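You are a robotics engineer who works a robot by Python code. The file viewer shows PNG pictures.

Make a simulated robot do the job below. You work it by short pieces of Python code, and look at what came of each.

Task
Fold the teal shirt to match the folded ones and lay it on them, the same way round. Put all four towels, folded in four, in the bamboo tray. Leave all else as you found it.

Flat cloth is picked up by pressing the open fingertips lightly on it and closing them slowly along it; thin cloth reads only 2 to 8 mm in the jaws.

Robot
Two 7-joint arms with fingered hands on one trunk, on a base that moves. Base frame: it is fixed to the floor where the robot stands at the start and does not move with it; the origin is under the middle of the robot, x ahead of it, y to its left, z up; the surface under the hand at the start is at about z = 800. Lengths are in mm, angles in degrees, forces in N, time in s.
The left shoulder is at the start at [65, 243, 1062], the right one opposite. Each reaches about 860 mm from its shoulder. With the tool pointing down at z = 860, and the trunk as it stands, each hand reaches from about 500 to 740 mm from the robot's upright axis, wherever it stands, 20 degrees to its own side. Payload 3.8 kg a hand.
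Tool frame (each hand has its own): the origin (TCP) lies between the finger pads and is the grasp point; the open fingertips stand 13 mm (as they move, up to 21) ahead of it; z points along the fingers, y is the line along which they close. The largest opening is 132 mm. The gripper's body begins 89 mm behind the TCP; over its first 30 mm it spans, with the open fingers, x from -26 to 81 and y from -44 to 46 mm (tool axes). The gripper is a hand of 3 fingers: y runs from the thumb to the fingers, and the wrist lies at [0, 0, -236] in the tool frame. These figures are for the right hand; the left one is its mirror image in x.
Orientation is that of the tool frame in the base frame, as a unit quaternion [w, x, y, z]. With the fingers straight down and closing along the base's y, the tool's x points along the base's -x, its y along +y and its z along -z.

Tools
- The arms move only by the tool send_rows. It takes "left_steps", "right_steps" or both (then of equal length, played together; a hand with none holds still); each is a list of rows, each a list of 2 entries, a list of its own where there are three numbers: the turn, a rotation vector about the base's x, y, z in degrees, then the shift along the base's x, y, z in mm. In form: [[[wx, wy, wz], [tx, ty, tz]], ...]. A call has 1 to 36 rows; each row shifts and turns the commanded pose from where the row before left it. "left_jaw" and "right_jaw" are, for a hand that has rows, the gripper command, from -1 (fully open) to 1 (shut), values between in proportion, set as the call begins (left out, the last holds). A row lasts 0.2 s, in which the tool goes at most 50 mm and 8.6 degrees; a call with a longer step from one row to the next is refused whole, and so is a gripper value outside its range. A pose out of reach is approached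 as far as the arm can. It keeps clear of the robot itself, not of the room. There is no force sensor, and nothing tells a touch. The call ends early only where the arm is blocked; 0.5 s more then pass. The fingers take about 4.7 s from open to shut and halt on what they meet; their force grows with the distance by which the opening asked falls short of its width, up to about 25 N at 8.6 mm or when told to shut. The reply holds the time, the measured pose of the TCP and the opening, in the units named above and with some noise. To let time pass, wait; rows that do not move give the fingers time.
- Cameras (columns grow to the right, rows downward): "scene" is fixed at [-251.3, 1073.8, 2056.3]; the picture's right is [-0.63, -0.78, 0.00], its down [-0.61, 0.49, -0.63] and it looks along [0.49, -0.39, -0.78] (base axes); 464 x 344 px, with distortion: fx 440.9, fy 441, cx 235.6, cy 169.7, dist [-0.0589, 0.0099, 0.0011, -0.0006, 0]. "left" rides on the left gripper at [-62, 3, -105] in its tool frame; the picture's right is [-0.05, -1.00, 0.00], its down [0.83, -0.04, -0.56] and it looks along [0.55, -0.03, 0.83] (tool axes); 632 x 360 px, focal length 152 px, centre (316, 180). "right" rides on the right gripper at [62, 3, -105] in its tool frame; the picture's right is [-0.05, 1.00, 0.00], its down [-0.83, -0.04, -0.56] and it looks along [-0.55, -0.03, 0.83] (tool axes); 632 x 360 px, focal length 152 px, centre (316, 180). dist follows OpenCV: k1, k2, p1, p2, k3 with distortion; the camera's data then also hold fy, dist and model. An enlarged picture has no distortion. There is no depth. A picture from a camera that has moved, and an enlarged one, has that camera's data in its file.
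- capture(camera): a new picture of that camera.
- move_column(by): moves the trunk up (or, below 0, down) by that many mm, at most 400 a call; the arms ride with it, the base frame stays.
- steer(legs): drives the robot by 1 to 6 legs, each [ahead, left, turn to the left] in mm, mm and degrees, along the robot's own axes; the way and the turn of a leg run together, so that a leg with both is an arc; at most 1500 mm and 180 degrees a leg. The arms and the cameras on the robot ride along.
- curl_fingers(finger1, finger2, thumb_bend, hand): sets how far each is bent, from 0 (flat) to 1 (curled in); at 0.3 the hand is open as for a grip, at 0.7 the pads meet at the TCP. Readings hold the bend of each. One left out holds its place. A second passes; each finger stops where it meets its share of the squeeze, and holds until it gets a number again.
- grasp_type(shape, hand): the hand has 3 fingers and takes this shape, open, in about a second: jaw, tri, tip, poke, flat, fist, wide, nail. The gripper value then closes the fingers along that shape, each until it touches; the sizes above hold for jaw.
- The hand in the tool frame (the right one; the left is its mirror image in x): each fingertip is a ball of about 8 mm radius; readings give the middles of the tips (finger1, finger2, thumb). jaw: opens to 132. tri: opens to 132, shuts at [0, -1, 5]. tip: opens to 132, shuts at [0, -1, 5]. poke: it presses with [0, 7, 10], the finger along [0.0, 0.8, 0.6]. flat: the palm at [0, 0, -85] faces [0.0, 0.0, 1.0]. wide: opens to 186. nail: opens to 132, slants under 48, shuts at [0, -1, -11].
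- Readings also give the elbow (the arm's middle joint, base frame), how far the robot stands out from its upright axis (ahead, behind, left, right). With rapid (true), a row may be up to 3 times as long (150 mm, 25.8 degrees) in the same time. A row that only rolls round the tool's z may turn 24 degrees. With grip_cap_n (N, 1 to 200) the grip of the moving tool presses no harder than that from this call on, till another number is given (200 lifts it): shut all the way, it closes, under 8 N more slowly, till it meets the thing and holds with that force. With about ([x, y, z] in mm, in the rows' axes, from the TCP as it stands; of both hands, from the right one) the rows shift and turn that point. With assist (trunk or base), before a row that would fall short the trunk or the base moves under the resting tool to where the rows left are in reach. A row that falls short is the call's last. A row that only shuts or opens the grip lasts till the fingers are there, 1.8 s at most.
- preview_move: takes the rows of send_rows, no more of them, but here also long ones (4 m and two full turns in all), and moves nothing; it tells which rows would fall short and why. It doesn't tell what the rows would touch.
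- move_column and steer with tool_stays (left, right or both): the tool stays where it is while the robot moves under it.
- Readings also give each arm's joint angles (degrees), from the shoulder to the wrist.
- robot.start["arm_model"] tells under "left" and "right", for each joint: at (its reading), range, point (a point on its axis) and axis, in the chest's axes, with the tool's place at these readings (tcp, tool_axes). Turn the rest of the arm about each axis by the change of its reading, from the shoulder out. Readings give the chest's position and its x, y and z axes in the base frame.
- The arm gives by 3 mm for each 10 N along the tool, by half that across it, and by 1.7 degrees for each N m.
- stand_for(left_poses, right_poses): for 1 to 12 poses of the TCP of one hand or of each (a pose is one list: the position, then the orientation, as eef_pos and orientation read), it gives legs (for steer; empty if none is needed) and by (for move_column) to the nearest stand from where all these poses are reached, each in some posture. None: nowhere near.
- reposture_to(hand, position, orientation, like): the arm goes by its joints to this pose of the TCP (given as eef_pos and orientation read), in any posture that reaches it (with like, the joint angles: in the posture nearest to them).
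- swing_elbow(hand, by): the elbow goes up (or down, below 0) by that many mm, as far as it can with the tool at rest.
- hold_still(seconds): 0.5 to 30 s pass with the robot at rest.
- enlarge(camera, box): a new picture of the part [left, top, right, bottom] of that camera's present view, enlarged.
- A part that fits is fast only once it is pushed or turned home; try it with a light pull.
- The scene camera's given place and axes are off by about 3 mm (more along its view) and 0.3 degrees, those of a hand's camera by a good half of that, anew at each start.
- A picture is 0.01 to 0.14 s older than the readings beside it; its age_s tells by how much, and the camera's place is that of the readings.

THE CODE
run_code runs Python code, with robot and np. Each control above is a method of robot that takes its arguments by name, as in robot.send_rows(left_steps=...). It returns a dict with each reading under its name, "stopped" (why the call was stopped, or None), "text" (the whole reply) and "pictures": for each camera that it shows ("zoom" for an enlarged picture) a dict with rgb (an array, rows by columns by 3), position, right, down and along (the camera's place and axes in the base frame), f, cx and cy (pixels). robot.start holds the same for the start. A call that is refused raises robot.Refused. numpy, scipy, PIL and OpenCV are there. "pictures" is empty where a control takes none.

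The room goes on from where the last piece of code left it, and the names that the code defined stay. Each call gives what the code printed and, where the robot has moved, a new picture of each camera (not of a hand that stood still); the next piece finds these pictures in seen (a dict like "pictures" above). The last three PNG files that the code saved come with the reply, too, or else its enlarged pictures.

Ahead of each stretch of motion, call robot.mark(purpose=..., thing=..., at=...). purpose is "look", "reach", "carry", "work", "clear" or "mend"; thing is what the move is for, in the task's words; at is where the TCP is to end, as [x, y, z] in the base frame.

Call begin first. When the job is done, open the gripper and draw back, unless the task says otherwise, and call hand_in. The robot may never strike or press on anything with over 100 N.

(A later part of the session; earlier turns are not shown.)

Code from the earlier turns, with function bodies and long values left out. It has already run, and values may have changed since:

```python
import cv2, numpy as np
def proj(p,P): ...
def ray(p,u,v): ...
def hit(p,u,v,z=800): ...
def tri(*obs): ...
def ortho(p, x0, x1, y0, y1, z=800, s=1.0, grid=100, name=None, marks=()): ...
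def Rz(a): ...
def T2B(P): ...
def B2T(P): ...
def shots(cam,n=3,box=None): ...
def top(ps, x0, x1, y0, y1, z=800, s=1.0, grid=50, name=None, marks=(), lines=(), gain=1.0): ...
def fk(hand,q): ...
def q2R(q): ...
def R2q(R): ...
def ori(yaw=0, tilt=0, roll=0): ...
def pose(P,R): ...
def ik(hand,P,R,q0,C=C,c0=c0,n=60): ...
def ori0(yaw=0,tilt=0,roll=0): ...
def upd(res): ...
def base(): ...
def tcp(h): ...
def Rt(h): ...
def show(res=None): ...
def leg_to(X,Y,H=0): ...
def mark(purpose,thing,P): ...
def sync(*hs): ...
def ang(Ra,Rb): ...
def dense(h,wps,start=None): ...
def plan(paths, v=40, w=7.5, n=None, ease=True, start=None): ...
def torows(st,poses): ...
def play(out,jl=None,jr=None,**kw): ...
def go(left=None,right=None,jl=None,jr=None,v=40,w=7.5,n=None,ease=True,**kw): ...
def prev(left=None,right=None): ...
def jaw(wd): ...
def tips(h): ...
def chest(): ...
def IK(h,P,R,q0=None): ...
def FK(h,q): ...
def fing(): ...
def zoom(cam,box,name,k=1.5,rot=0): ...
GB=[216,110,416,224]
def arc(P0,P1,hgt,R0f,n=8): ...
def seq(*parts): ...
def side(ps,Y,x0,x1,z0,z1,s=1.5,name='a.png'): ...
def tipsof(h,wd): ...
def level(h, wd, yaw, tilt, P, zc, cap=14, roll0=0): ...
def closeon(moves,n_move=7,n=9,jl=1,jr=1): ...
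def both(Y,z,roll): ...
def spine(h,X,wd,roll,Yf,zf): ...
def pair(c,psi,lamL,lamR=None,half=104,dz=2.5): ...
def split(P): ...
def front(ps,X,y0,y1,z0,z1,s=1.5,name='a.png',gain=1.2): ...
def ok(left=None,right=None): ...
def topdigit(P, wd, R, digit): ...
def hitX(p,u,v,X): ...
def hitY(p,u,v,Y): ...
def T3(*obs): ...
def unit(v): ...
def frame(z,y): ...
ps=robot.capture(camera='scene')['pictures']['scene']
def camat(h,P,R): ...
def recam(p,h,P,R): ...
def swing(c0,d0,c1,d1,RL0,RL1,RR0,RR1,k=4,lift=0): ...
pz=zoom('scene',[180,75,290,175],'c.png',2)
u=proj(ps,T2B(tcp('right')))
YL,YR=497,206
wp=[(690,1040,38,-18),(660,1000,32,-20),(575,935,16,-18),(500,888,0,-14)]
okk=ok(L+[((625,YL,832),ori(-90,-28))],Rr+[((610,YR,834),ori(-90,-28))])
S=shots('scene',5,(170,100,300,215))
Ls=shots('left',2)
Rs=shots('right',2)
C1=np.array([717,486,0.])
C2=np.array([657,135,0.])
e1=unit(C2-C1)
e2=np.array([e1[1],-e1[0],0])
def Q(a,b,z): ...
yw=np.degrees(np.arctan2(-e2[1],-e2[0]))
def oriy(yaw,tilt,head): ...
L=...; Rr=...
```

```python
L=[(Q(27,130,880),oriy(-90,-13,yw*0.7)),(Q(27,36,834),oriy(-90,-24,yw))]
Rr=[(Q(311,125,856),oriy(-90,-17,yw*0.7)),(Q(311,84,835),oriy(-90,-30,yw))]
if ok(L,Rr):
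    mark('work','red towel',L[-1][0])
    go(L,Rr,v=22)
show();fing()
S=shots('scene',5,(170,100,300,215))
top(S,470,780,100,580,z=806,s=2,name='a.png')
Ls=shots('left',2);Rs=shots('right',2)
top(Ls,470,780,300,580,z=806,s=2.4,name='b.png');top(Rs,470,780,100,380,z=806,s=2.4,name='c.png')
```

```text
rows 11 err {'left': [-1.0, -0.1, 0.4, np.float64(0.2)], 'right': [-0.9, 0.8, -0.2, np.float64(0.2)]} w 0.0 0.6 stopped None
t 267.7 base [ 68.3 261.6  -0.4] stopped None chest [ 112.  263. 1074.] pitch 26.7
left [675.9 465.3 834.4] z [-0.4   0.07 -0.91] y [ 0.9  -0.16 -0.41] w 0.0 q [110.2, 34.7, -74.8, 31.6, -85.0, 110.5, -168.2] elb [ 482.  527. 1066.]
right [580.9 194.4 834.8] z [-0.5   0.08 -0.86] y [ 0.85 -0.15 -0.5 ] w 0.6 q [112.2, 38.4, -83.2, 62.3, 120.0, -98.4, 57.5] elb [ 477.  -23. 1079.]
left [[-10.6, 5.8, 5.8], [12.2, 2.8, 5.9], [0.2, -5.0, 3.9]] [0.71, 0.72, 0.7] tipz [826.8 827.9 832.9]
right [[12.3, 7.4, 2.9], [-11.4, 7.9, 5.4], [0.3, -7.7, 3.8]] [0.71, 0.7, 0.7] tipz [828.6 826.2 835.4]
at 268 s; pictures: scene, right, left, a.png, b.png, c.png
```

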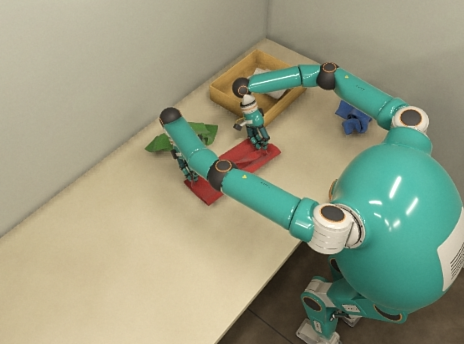

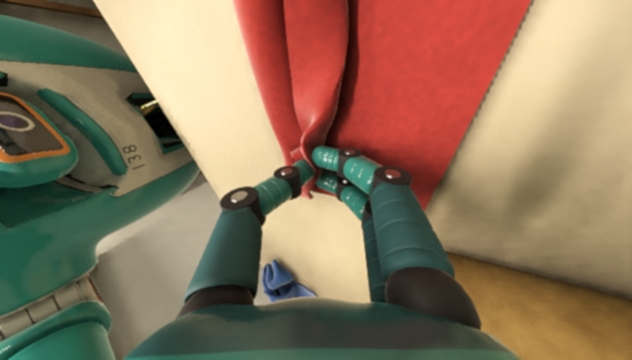

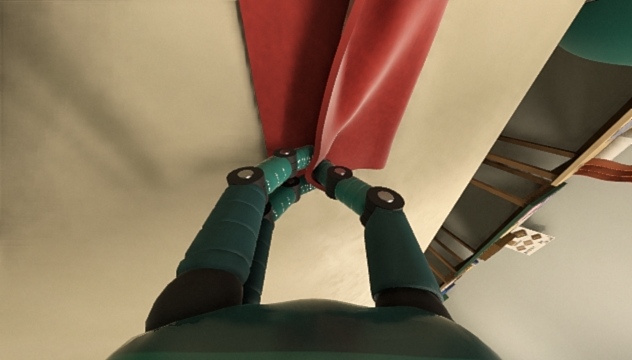

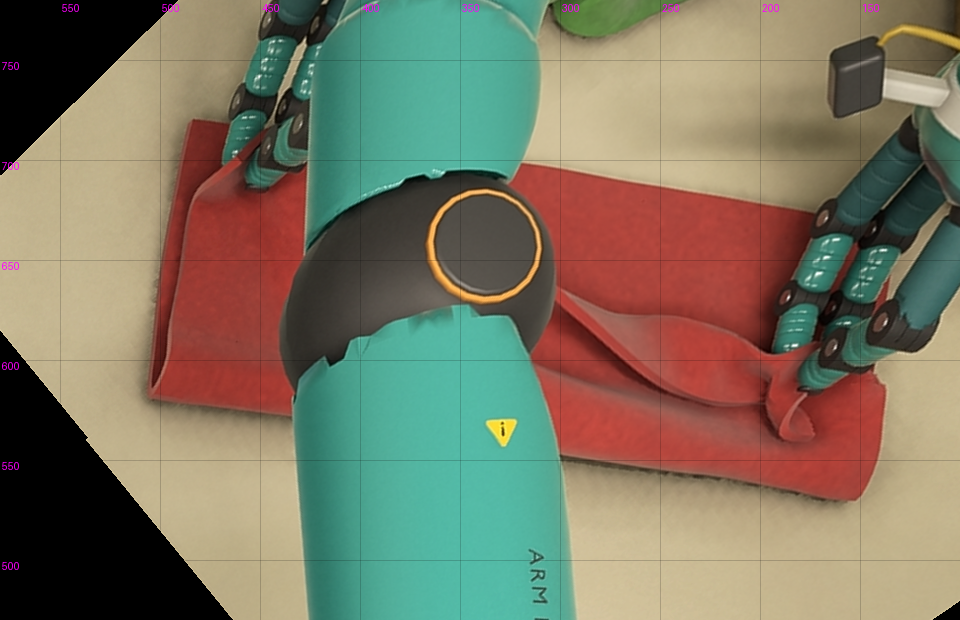

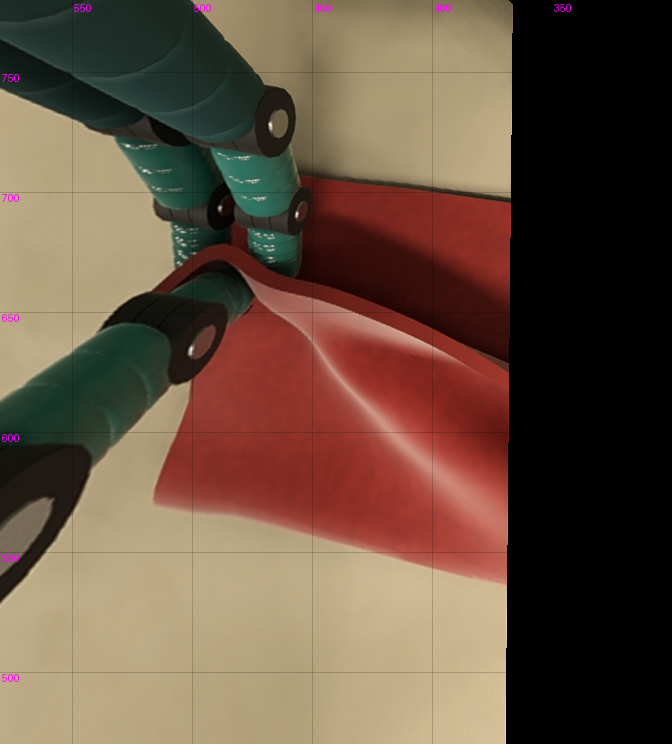

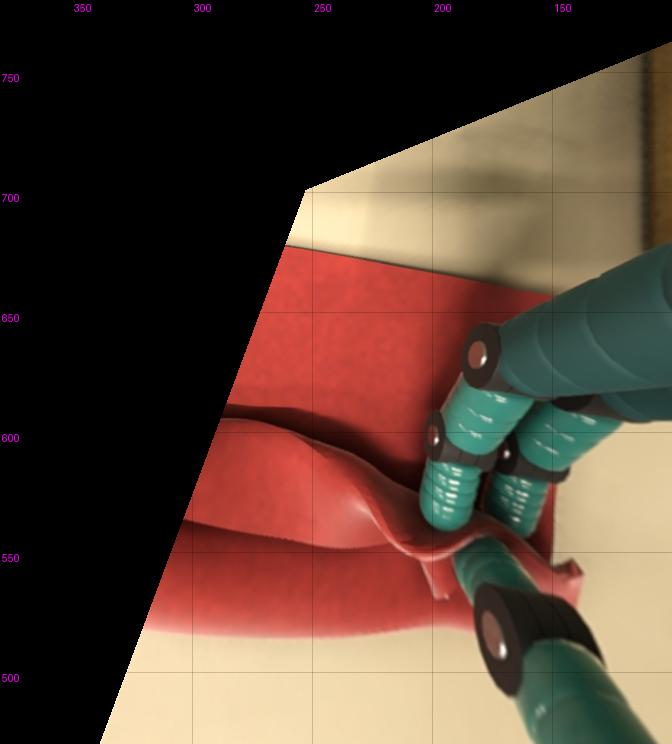

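```python
p1={'left':[(Q(27,17,836),oriy(-90,-10,yw))],'right':[(Q(309,62,835),oriy(-90,-10,yw))]}
p2={'left':[(Q(27,-12,838),oriy(-90,4,yw)),(Q(27,-28,870),oriy(-90,10,yw))],'right':[(Q(309,0,831),oriy(-90,8,yw)),(Q(309,-25,865),oriy(-90,12,yw))]}
if ok(p1['left']+p2['left'],p1['right']+p2['right']):
    mark('clear','red towel',p2['right'][-1][0])
    play(seq((p1,dict(n=8,ease=False)),(p2,dict(v=14))),jl=jaw(44),jr=jaw(44))
show()
S=shots('scene',5,(170,100,300,215))
top(S,470,780,100,580,z=806,s=2,name='a.png')
Ls=shots('left',2);Rs=shots('right',2)
top(Ls,470,780,300,580,z=806,s=2.4,name='b.png');top(Rs,470,780,100,380,z=806,s=2.4,name='c.png')
```

```text
rows 18 err {'left': [-0.7, -0.4, -0.4, np.float64(0.3)], 'right': [-1.0, 1.0, 0.1, np.float64(0.2)]} w 44.6 43.7 stopped None
t 271.8 base [ 68.3 261.6  -0.4] stopped None chest [ 112.  263. 1074.] pitch 26.8
left [739.3 454.3 869.6] z [ 0.17 -0.03 -0.99] y [ 0.97 -0.17  0.17] w 44.6 q [108.7, 54.5, -71.2, 70.5, -93.4, 83.5, -148.9] elb [ 455.  632. 1092.]
right [688.6 178.3 865.1] z [ 0.2  -0.04 -0.98] y [ 0.96 -0.17  0.21] w 43.7 q [121.5, 46.5, -89.1, 81.7, 90.7, -77.0, 71.6] elb [ 466.  -53. 1137.]
at 272 s; pictures: scene, right, left, a.png, b.png, c.png
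```

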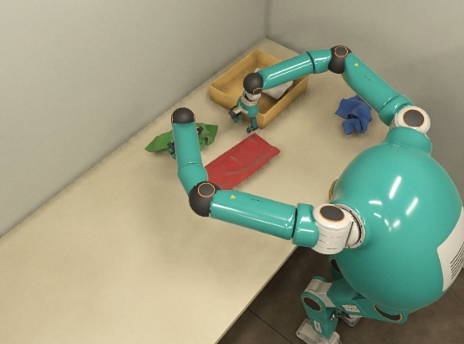

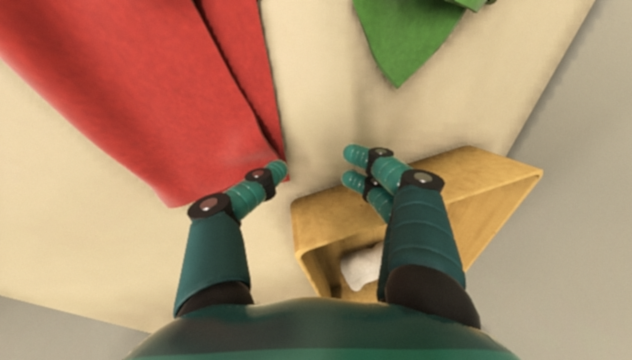

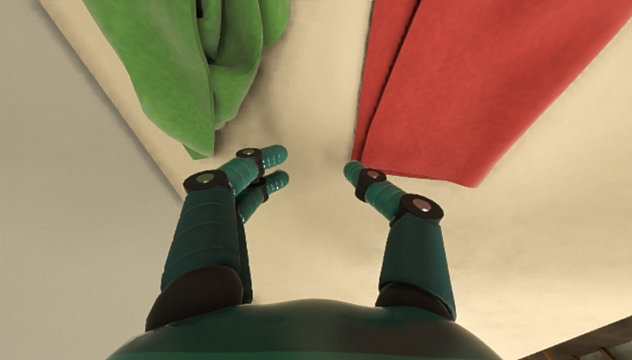

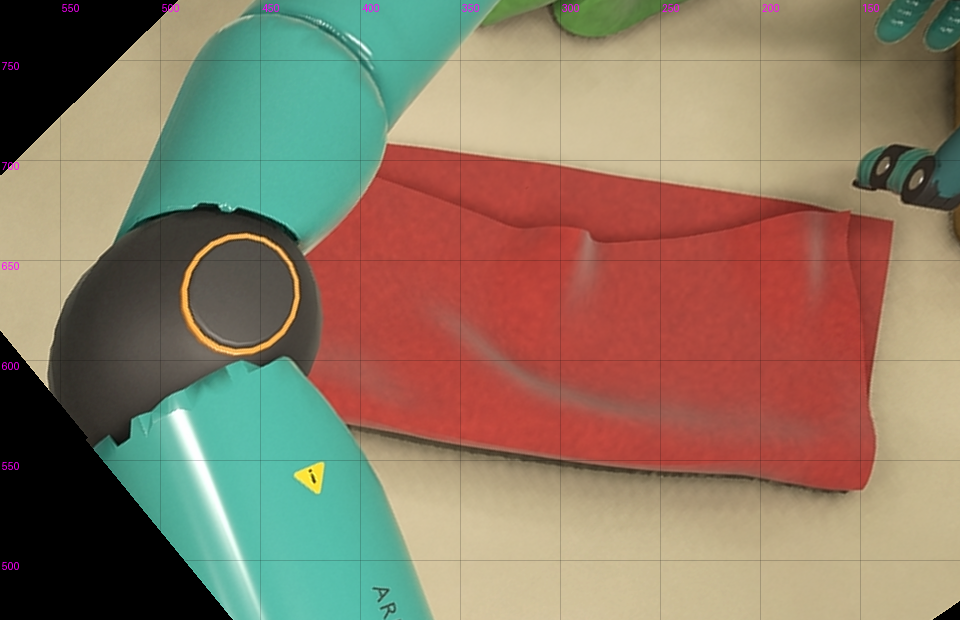

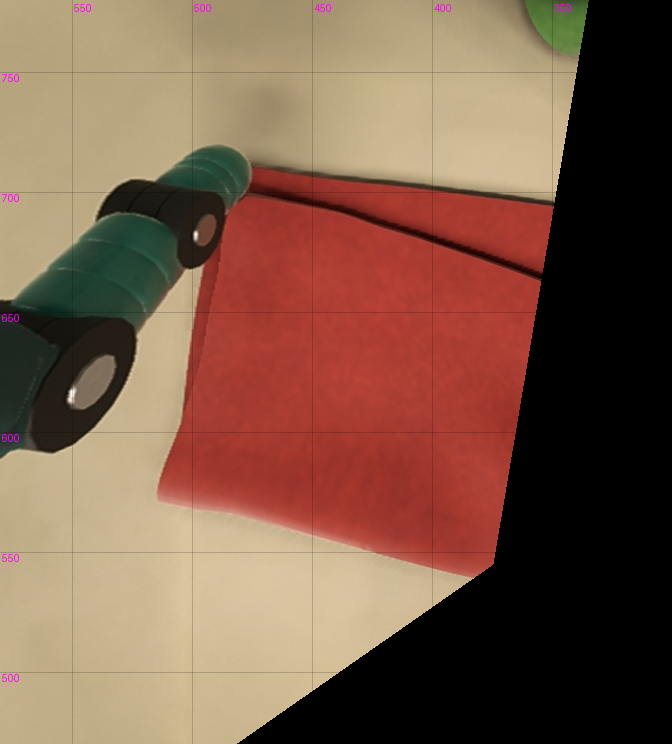

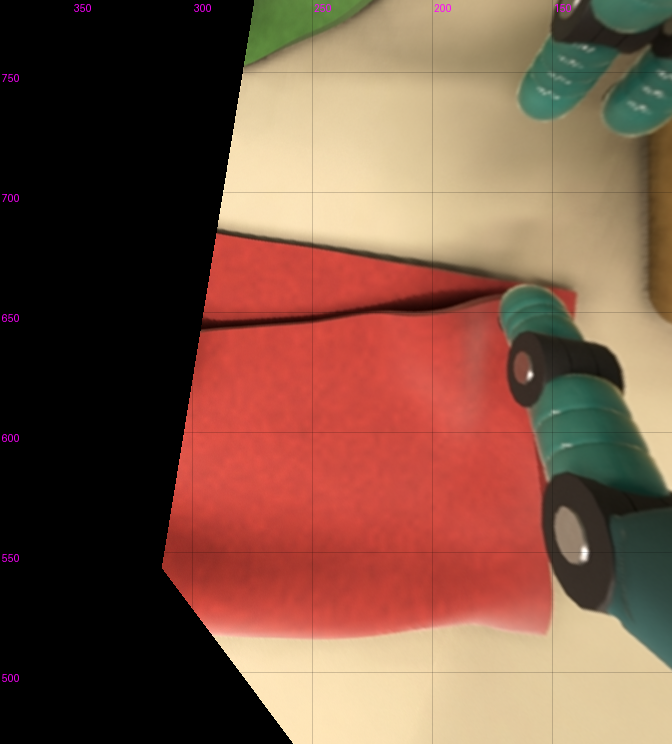

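```python
RS=oriy(-90,-12,yw)
L=[((640,390,885),oriy(-90,-2,yw)),((548,305,862),RS),((546,300,830),RS),((622,288,828),RS),((655,300,880),oriy(-90,0,yw))]
Rr=[((680,150,930),ori(-85,14)),((670,60,985),ori(-55,16)),((675,20,995),ori(-40,18)),((680,0,1000),ori(-20,20)),((685,-15,1000),ori(0,22))]
if ok(L,Rr):
    mark('work','red towel',L[3][0])
    out=seq(({'left':L[:3],'right':Rr[:3]},dict(v=30)),({'left':L[3:],'right':Rr[3:]},dict(v=16)))
    play(out)
show()
S=shots('scene',5,(170,100,300,215))
top(S,470,780,100,580,z=806,s=2,name='a.png')
Ls=shots('left',2);Rs=shots('right',2)
top(Ls,470,780,100,480,z=806,s=2.4,name='b.png');top(Rs,620,950,-230,130,z=820,s=2.4,name='c.png')
```

```text
rows 24 err {'left': [-0.9, -0.5, 0.3, np.float64(0.2)], 'right': [-1.0, 1.4, -0.2, np.float64(0.3)]} w 44.0 43.7 stopped None
t 277.0 base [ 68.3 261.6  -0.4] stopped None chest [ 112.  263. 1074.] pitch 26.8
left [654.1 299.5 880.3] z [-0. -0. -1.] y [ 0.99 -0.17 -0.  ] w 44.0 q [114.7, 38.9, -71.9, 73.5, -88.1, 93.3, -129.6] elb [ 481.  543. 1098.]
right [684.  -13.6 999.8] z [ 0.38 -0.   -0.93] y [ 0.  1. -0.] w 43.7 q [124.8, 79.3, -81.1, 96.1, 91.7, -79.8, -44.8] elb [ 365. -201. 1181.]
at 277 s; pictures: scene, right, left, a.png, b.png, c.png
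```

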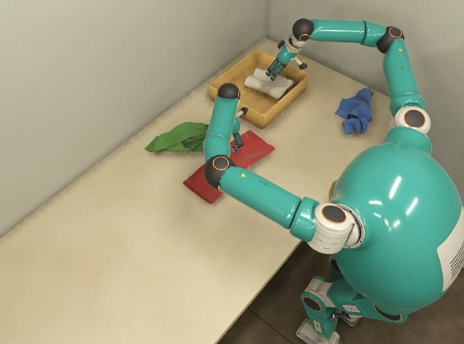

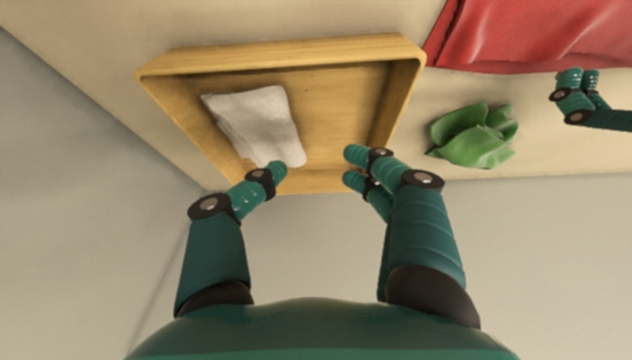

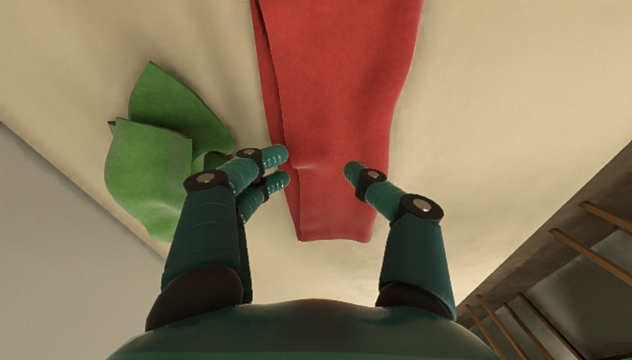

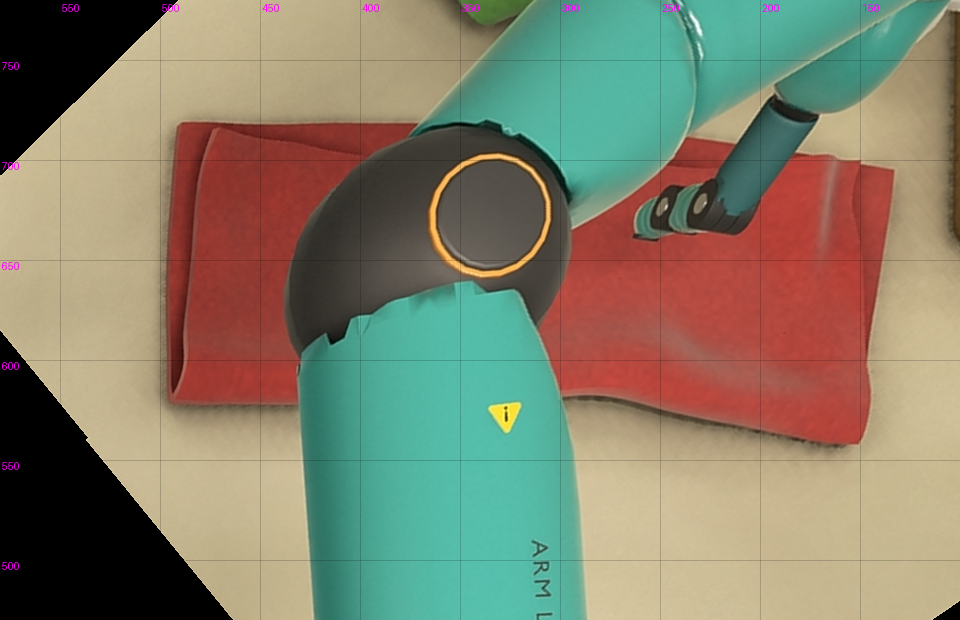

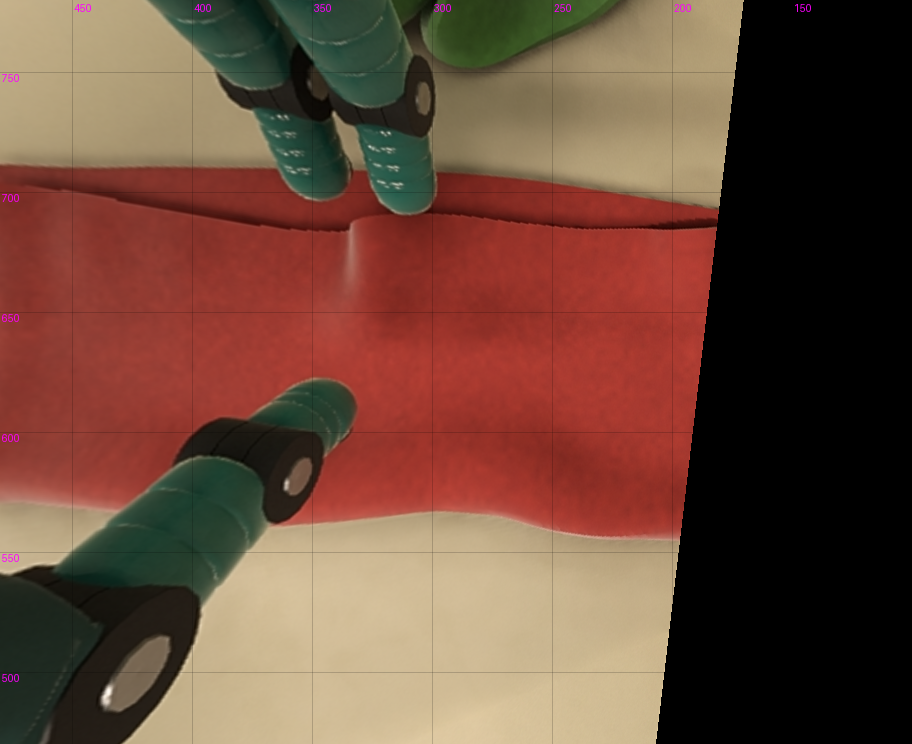

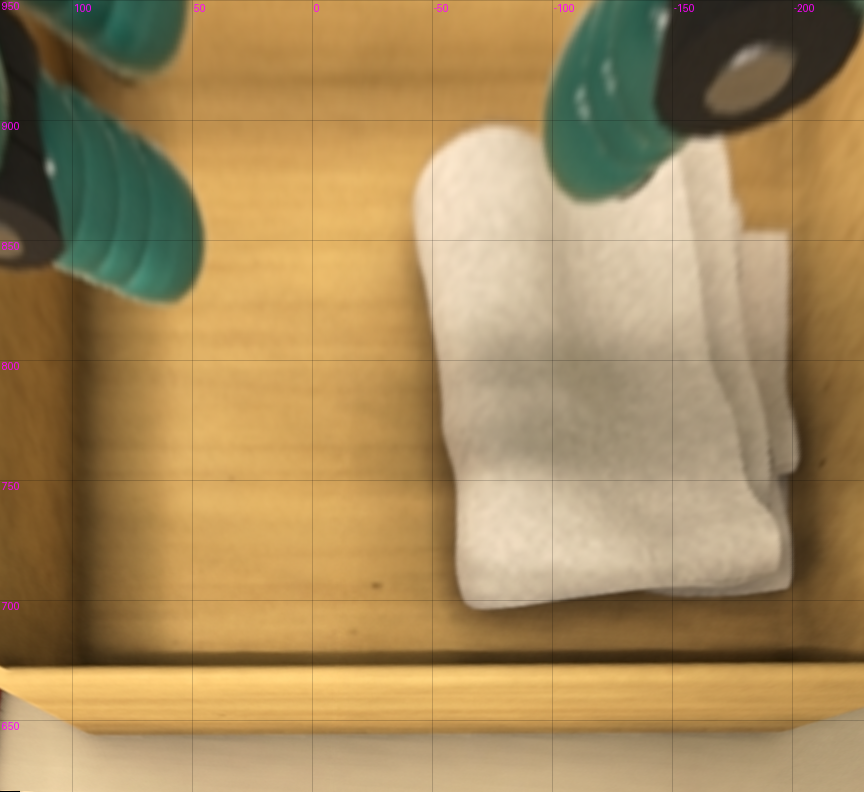

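```python
pr=zoom('right',[180,70,330,180],'a.png',2,rot=180)
u=proj(ps,T2B(np.array([790,-120,820.])));print(u)
pz=zoom('scene',[u[0]-38,u[1]-28,u[0]+38,u[1]+28],'b.png',2)
```

```text
[268.72021779  84.21854664]
at 277 s; pictures: a.png, b.png
```

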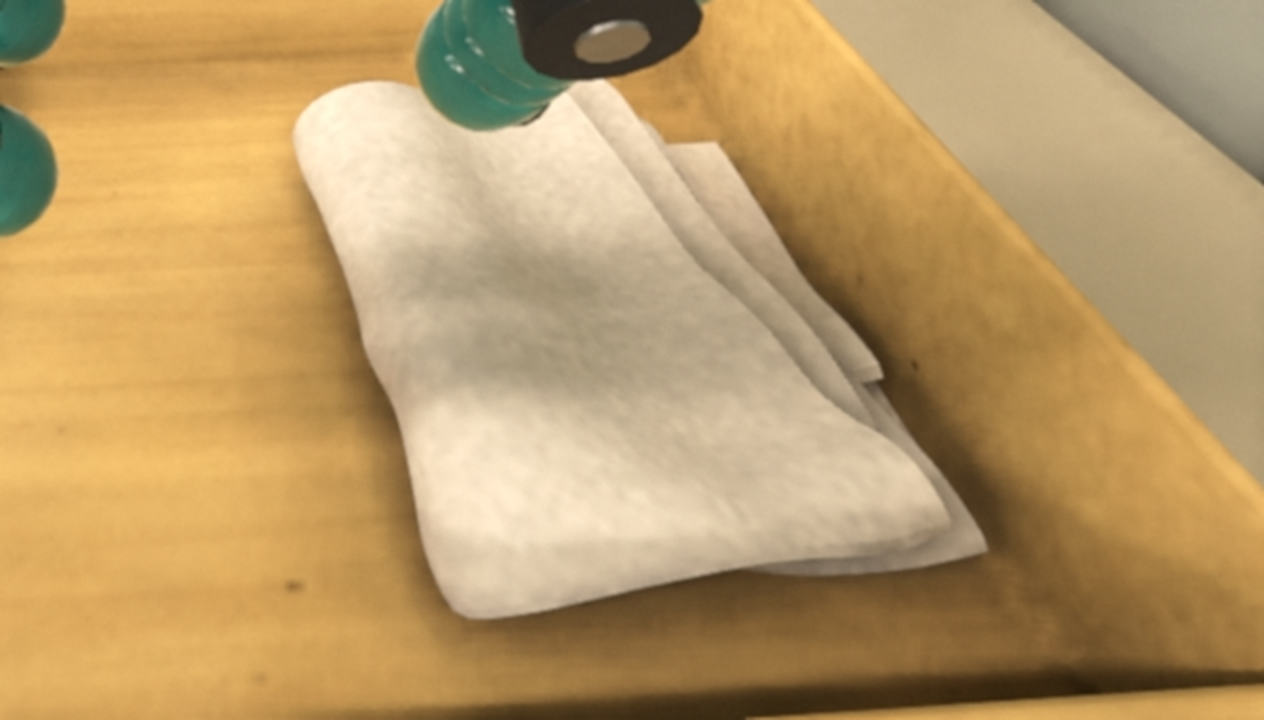

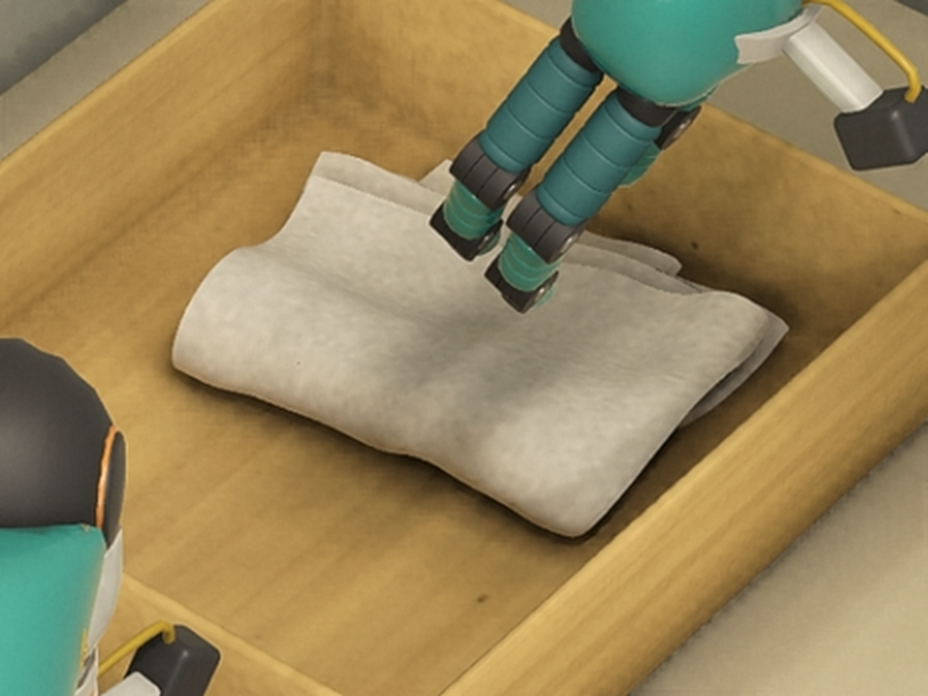

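```python
b=base();dB=np.array([148-b[0],205-b[1],0])
Pr=np.array([862,-120,935.])-dB
L=[((560,420,930),ori(-80,10)),((480,500,980),ori(-70,20))];Rr=[((740,-40,975),ori(0,18)),(Pr,ori(0,15))]
if ok(L,Rr):
    mark('mend','white towel',(865,-122,822))
    go(L,Rr,jr=jaw(38),v=35)
    upd(robot.steer(legs=[leg_to(148,205,0)]));sync()
show()
Rs=shots('right',2)
top(Rs,720,950,-230,-20,z=818,s=3.5,name='a.png',grid=25)
pr=zoom('right',GB,'b.png',1.5,rot=180)
```

```text
rows 11 err {'left': [-1.2, -0.5, -0.6, np.float64(0.3)], 'right': [-1.2, 1.9, -0.4, np.float64(0.3)]} w 44.0 38.8 stopped None
t 281.2 base [148.6 209.4   0. ] stopped None chest [ 194.  206. 1075.] pitch 26.7
left [559.2 444.4 979.1] z [ 0.34 -0.   -0.94] y [0.88 0.34 0.32] w 44.0 q [112.6, 95.5, -58.4, 140.4, -82.3, 87.8, -86.0] elb [ 372.  723. 1171.]
right [ 865.2 -114.9  934.2] z [ 0.26  0.   -0.97] y [-0.01  1.    0.  ] w 38.8 q [117.7, 62.3, -82.6, 56.5, 95.8, -78.6, -69.9] elb [ 514. -191. 1142.]
at 281 s; pictures: scene, right, left, a.png, b.png
```

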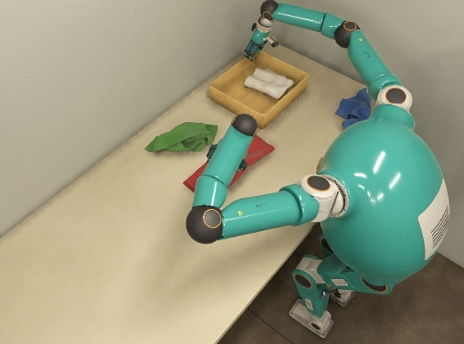

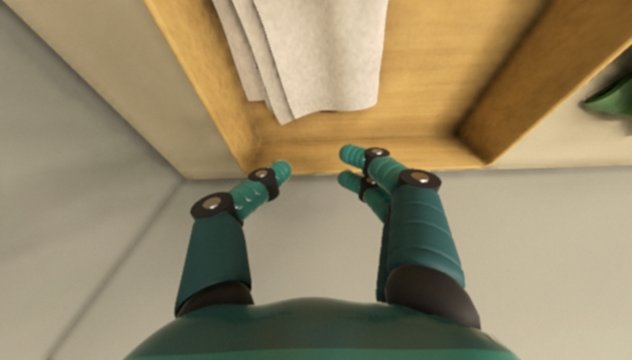

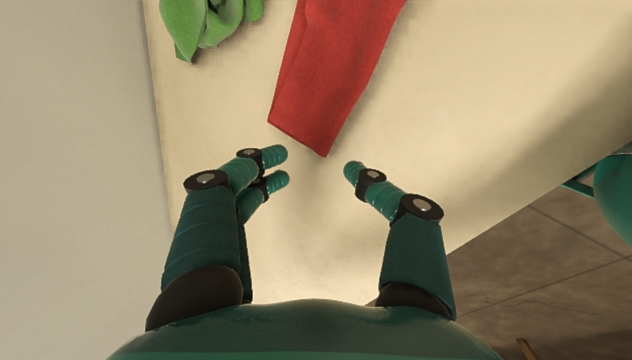

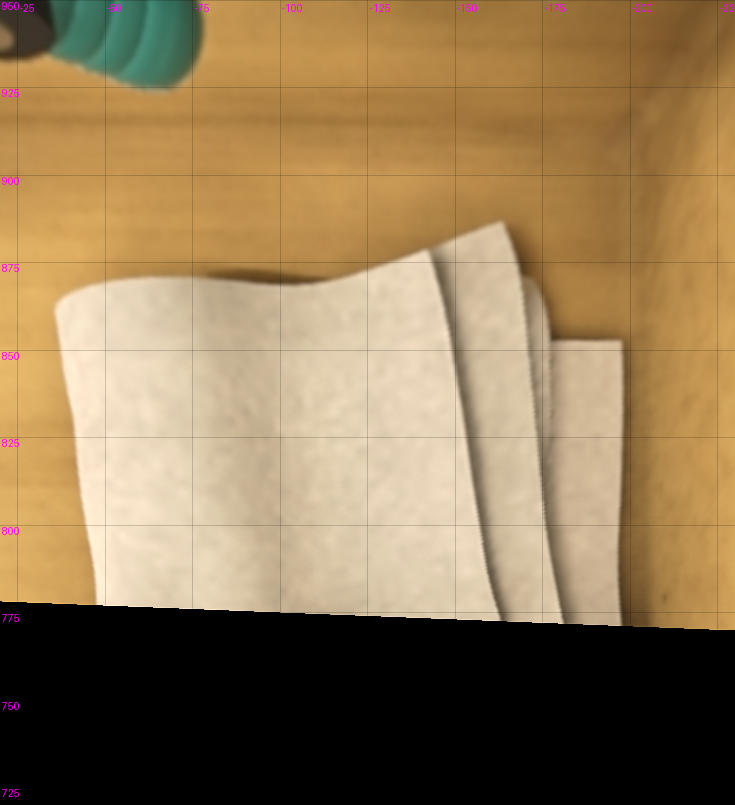

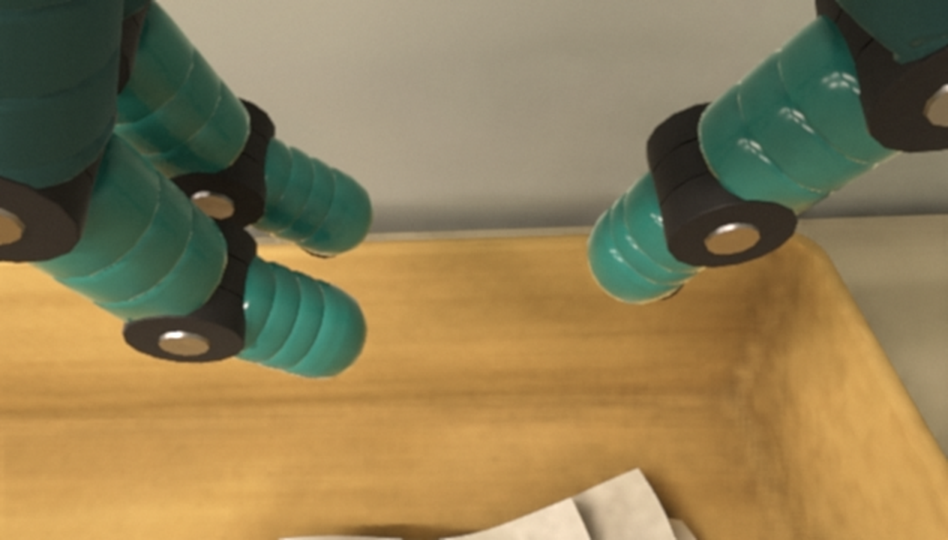

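```python
RP=ori(0,14)
P=np.array([859,-129,832.])
if ok(right=[(P,RP)]):
    go(right=[((861,-127,875),RP),(P,RP)],v=22)
    fing()
    pa=zoom('right',GB,'a.png',1.5,rot=180)
```

```text
rows 7 err {'right': [0.1, 1.3, 3.3, np.float64(0.3)]} w 44.0 39.1 stopped None
left [[-12.7, 29.6, 4.1], [11.6, 30.4, 5.4], [-0.1, -31.0, 3.8]] [0.57, 0.57, 0.57] tipz [986.4 982.6 965.8]
right [[12.1, 27.8, 5.5], [-11.4, 27.6, 5.1], [0.2, -28.6, 4.5]] [0.59, 0.59, 0.58] tipz [827.1 833.2 830.8]
at 283 s; pictures: scene, right, a.png
```

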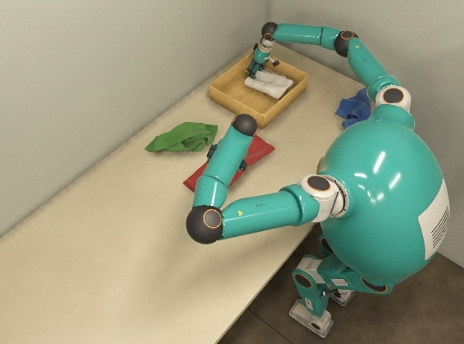

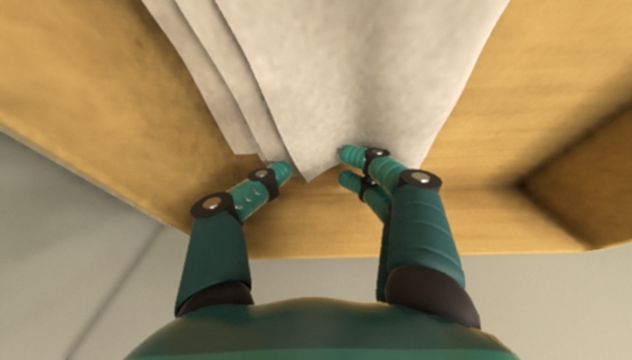

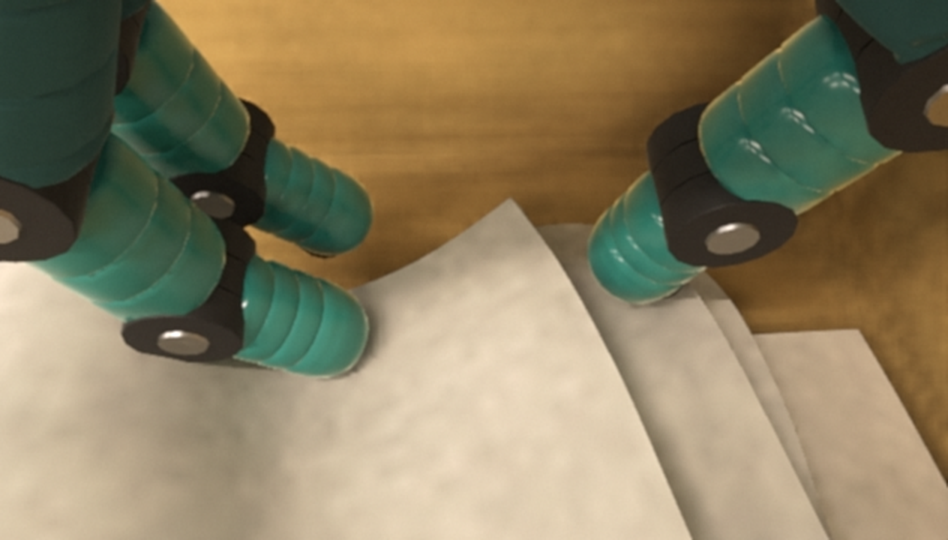

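```python
o={'right':[(np.array([859-3*min(1,(i+1)/7),-129+19*min(1,(i+1)/7),835.]),RP) for i in range(9)]}
play(o,jr=1);fing()
pa=zoom('right',GB,'a.png',1.5,rot=180)
go(right=[((853,-110,868),RP)],v=14);fing()
pa=zoom('right',[166,60,466,231],'b.png',1.5,rot=180)
pz=zoom('scene',[u[0]-38,u[1]-28,u[0]+38,u[1]+28],'c.png',2)
```

```text
rows 9 err {'right': [-0.8, 1.1, 2.8, np.float64(0.2)]} w 44.0 0.0 stopped None
left [[-12.7, 29.6, 4.1], [11.6, 30.4, 5.4], [-0.1, -31.0, 3.8]] [0.57, 0.57, 0.57] tipz [986.4 982.6 965.8]
right [[11.8, 7.6, 6.3], [-11.5, 5.2, 6.2], [0.2, -12.7, 5.8]] [0.7, 0.71, 0.69] tipz [828.8 834.6 832.1]
rows 5 err {'right': [0.0, 0.5, 1.2, np.float64(0.3)]} w 44.0 0.0 stopped None
left [[-12.7, 29.6, 4.1], [11.6, 30.4, 5.4], [-0.1, -31.0, 3.8]] [0.57, 0.57, 0.57] tipz [986.5 982.7 965.9]
right [[12.0, 8.4, 4.7], [-12.0, 5.3, 5.7], [-0.7, -9.4, 5.1]] [0.7, 0.71, 0.7] tipz [861.7 866.6 864.5]
at 289 s; pictures: scene, right, a.png, b.png, c.png
```

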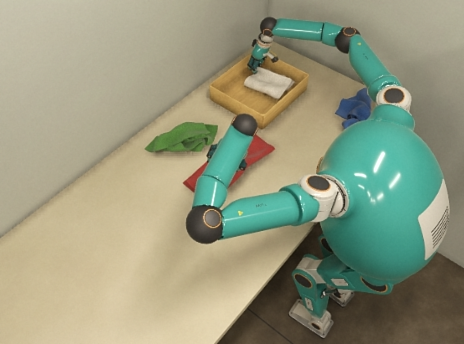

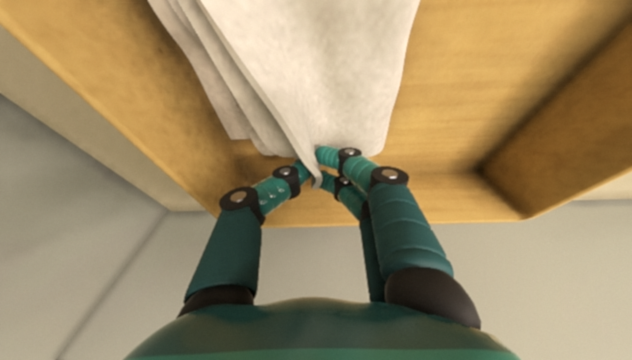

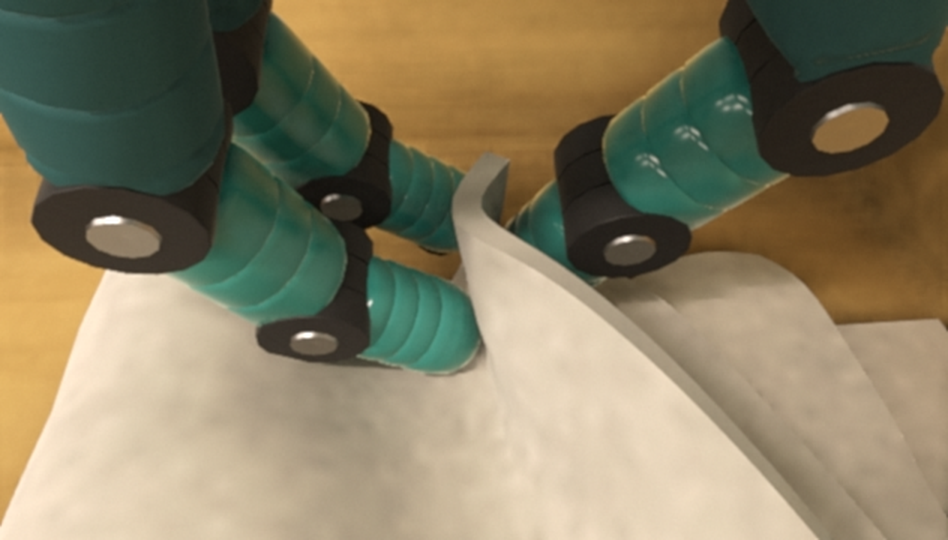

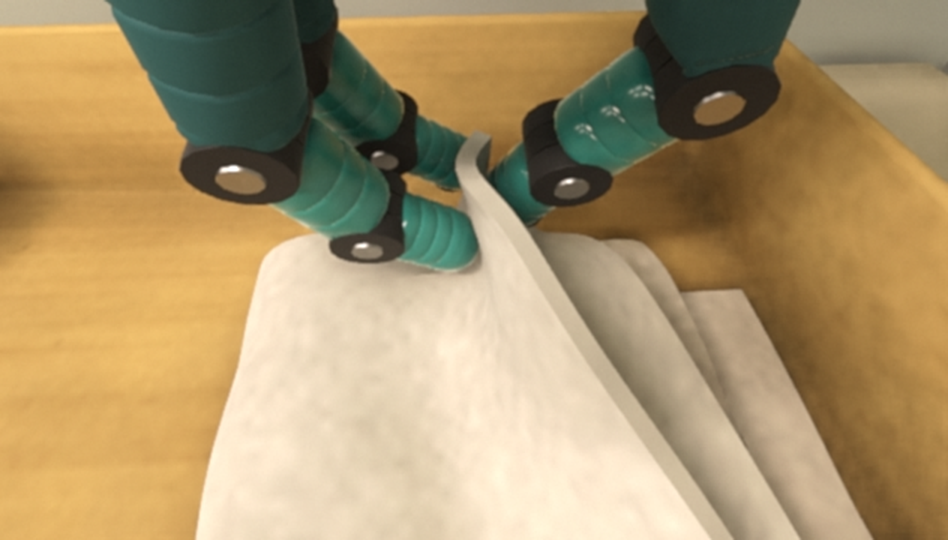

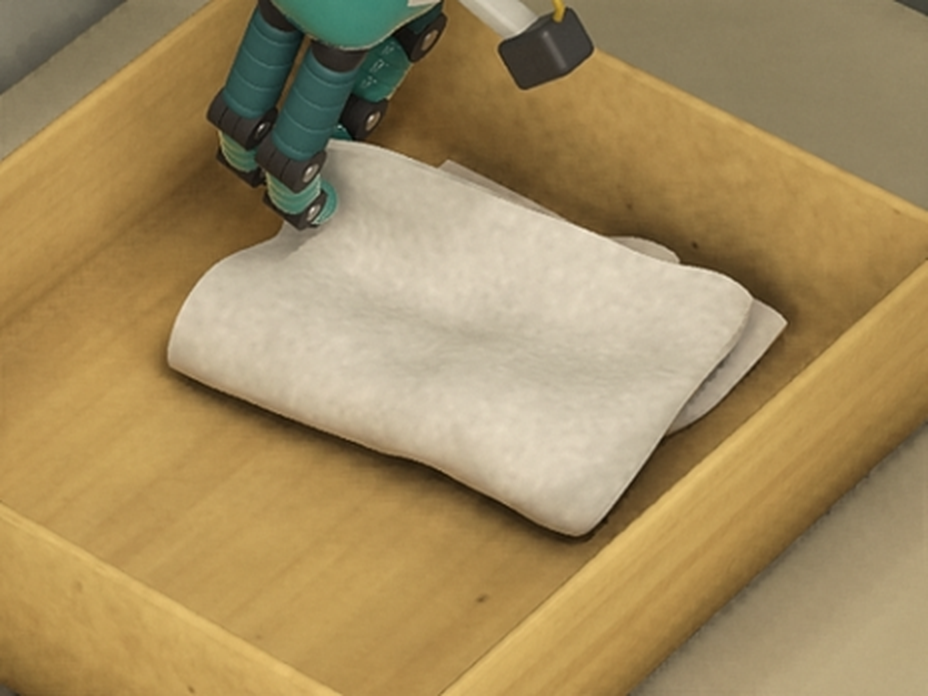

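```python
Rr=[((830,-100,1000),ori(-5,24)),((795,-60,1200),ori(-25,42)),((770,0,1325),ori(-45,54)),((700,190,1320),ori(-70,54))]
if ok(right=Rr):
    mark('mend','white towel',Rr[-1][0])
    go(right=Rr[:3],v=32)
show();fing()
ps2=robot.capture(camera='scene')['pictures']['scene']
u=proj(ps2,T2B(tcp('right')-[0,0,230]));print(u)
pz=zoom('scene',[u[0]-75,u[1]-60,u[0]+75,u[1]+52],'a.png',2)
pa=zoom('right',[100,20,420,230],'b.png',1.5)
```

```text
rows 18 err {'right': [-0.3, 0.3, 1.3, np.float64(0.4)]} w 44.0 0.0 stopped None
t 297.1 base [148.8 209.3   0. ] stopped None chest [ 194.  206. 1076.] pitch 26.6
left [558.9 444.6 979.3] z [ 0.34 -0.   -0.94] y [0.88 0.34 0.32] w 44.0 q [112.5, 95.4, -58.5, 140.5, -82.4, 87.7, -85.9] elb [ 372.  723. 1171.]
right [7.6970e+02 3.0000e-01 1.3263e+03] z [ 0.81 -0.   -0.58] y [0.41 0.71 0.57] w 0.0 q [150.7, 69.0, -70.4, 83.1, 79.3, -90.5, 0.9] elb [ 442. -192. 1282.]
left [[-12.7, 29.6, 4.1], [11.6, 30.4, 5.4], [-0.1, -31.0, 3.8]] [0.57, 0.57, 0.57] tipz [986.4 982.5 965.9]
right [[12.0, 8.4, 4.7], [-11.5, 4.6, 6.5], [-0.6, -9.5, 4.0]] [0.7, 0.71, 0.7] tipz [1321.4 1331.8 1318.9]
[257.87076228  44.58448013]
Traceback (most recent call last):
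  File "code111", line 8, in <module>
    pz=zoom('scene',[u[0]-75,u[1]-60,u[0]+75,u[1]+52],'a.png',2)
  File "code13", line 8, in zoom
    p=robot.enlarge(camera=cam,box=[int(b) for b in box])['pictures']['zoom'];im=Image.fromarray(p['rgb'])
      ~~~~~~~~~~~~~^^^^^^^^^^^^^^^^^^^^^^^^^^^^^^^^^^^^^^
Refused: -15 is not a number from 0 to 344
at 298 s; pictures: scene, right
```

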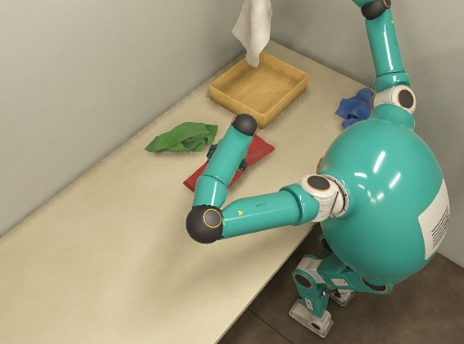

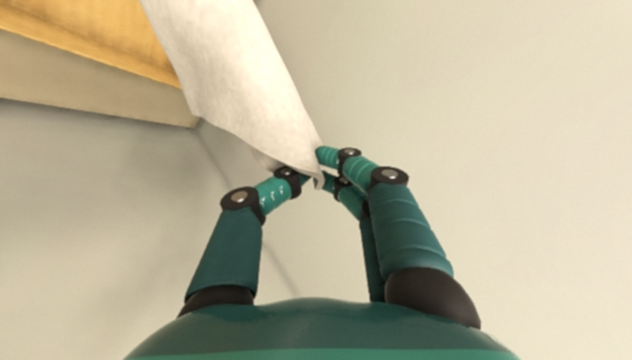

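```python
pz=zoom('scene',[205,0,305,75],'a.png',2)
pa=zoom('right',[180,90,380,204],'b.png',1.5)
print(hitY(pz,(253-205)*464/100,67*344/75,0))
```

```text
[787.38162486   0.         989.76443921]
at 303 s; pictures: a.png, b.png
```

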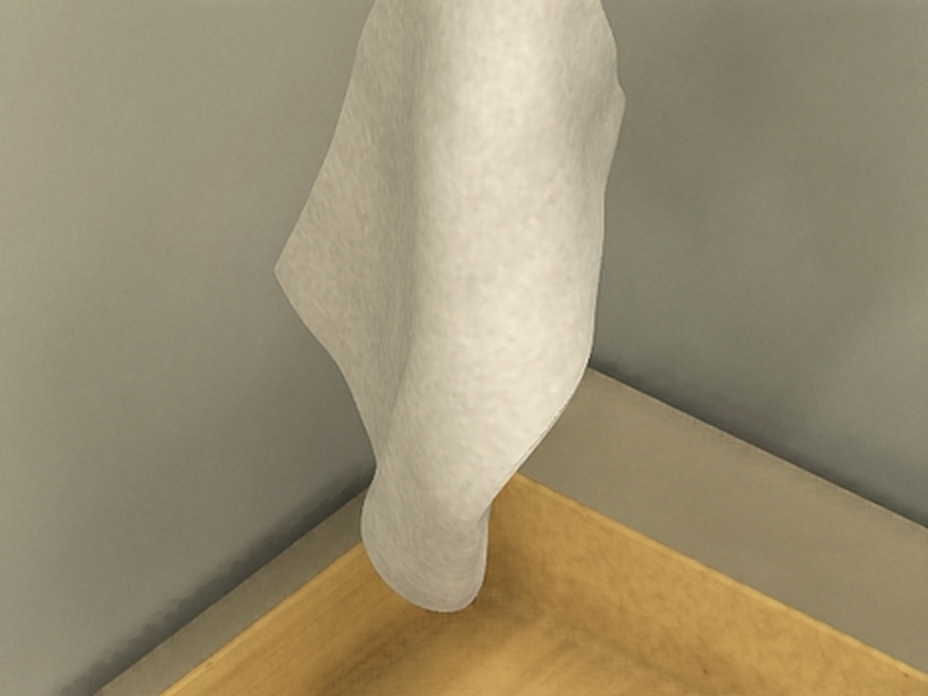

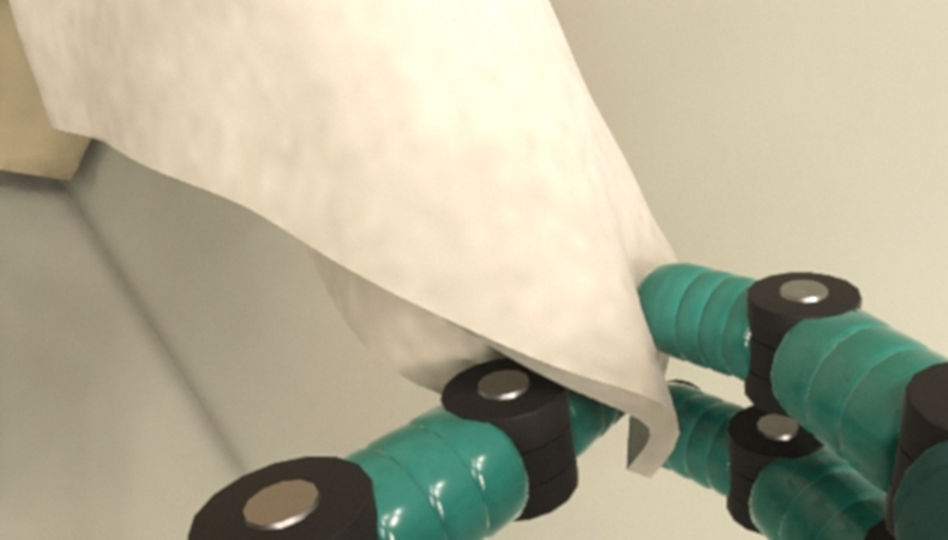

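```python
print('D?',T3((pz,625/2,95/2),(pa,50/1.5,128/1.5)))
for Y in(-60,-30,0,30,60,90):
    c=hitY(pz,275/2,270/2,Y);d=hitY(pz,625/2,95/2,Y);print(Y,c.round(0),np.linalg.norm(c-tcp('right')).round(0),d.round(0),np.linalg.norm(d-tcp('right')).round(0))
pr=robot.capture(camera='right')['pictures']['right']
pb=zoom('right',[100,0,380,160],'b.png',1.5)
```

```text
D? (array([ 737.9,  -41.2, 1228.5]), array([4.6, 4.6]))
-60 [ 929.  -60. 1066.] 312.0 [ 756.  -60. 1214.] 128.0
-30 [ 905.  -30. 1091.] 273.0 [ 736.  -30. 1236.] 101.0
0 [ 880.    0. 1117.] 237.0 [ 716.    0. 1258.] 87.0
30 [ 855.   30. 1142.] 205.0 [ 695.   30. 1279.] 93.0
60 [ 831.   60. 1168.] 180.0 [ 675.   60. 1301.] 115.0
90 [ 806.   90. 1194.] 164.0 [ 655.   90. 1323.] 146.0
at 307 s; pictures: b.png
```

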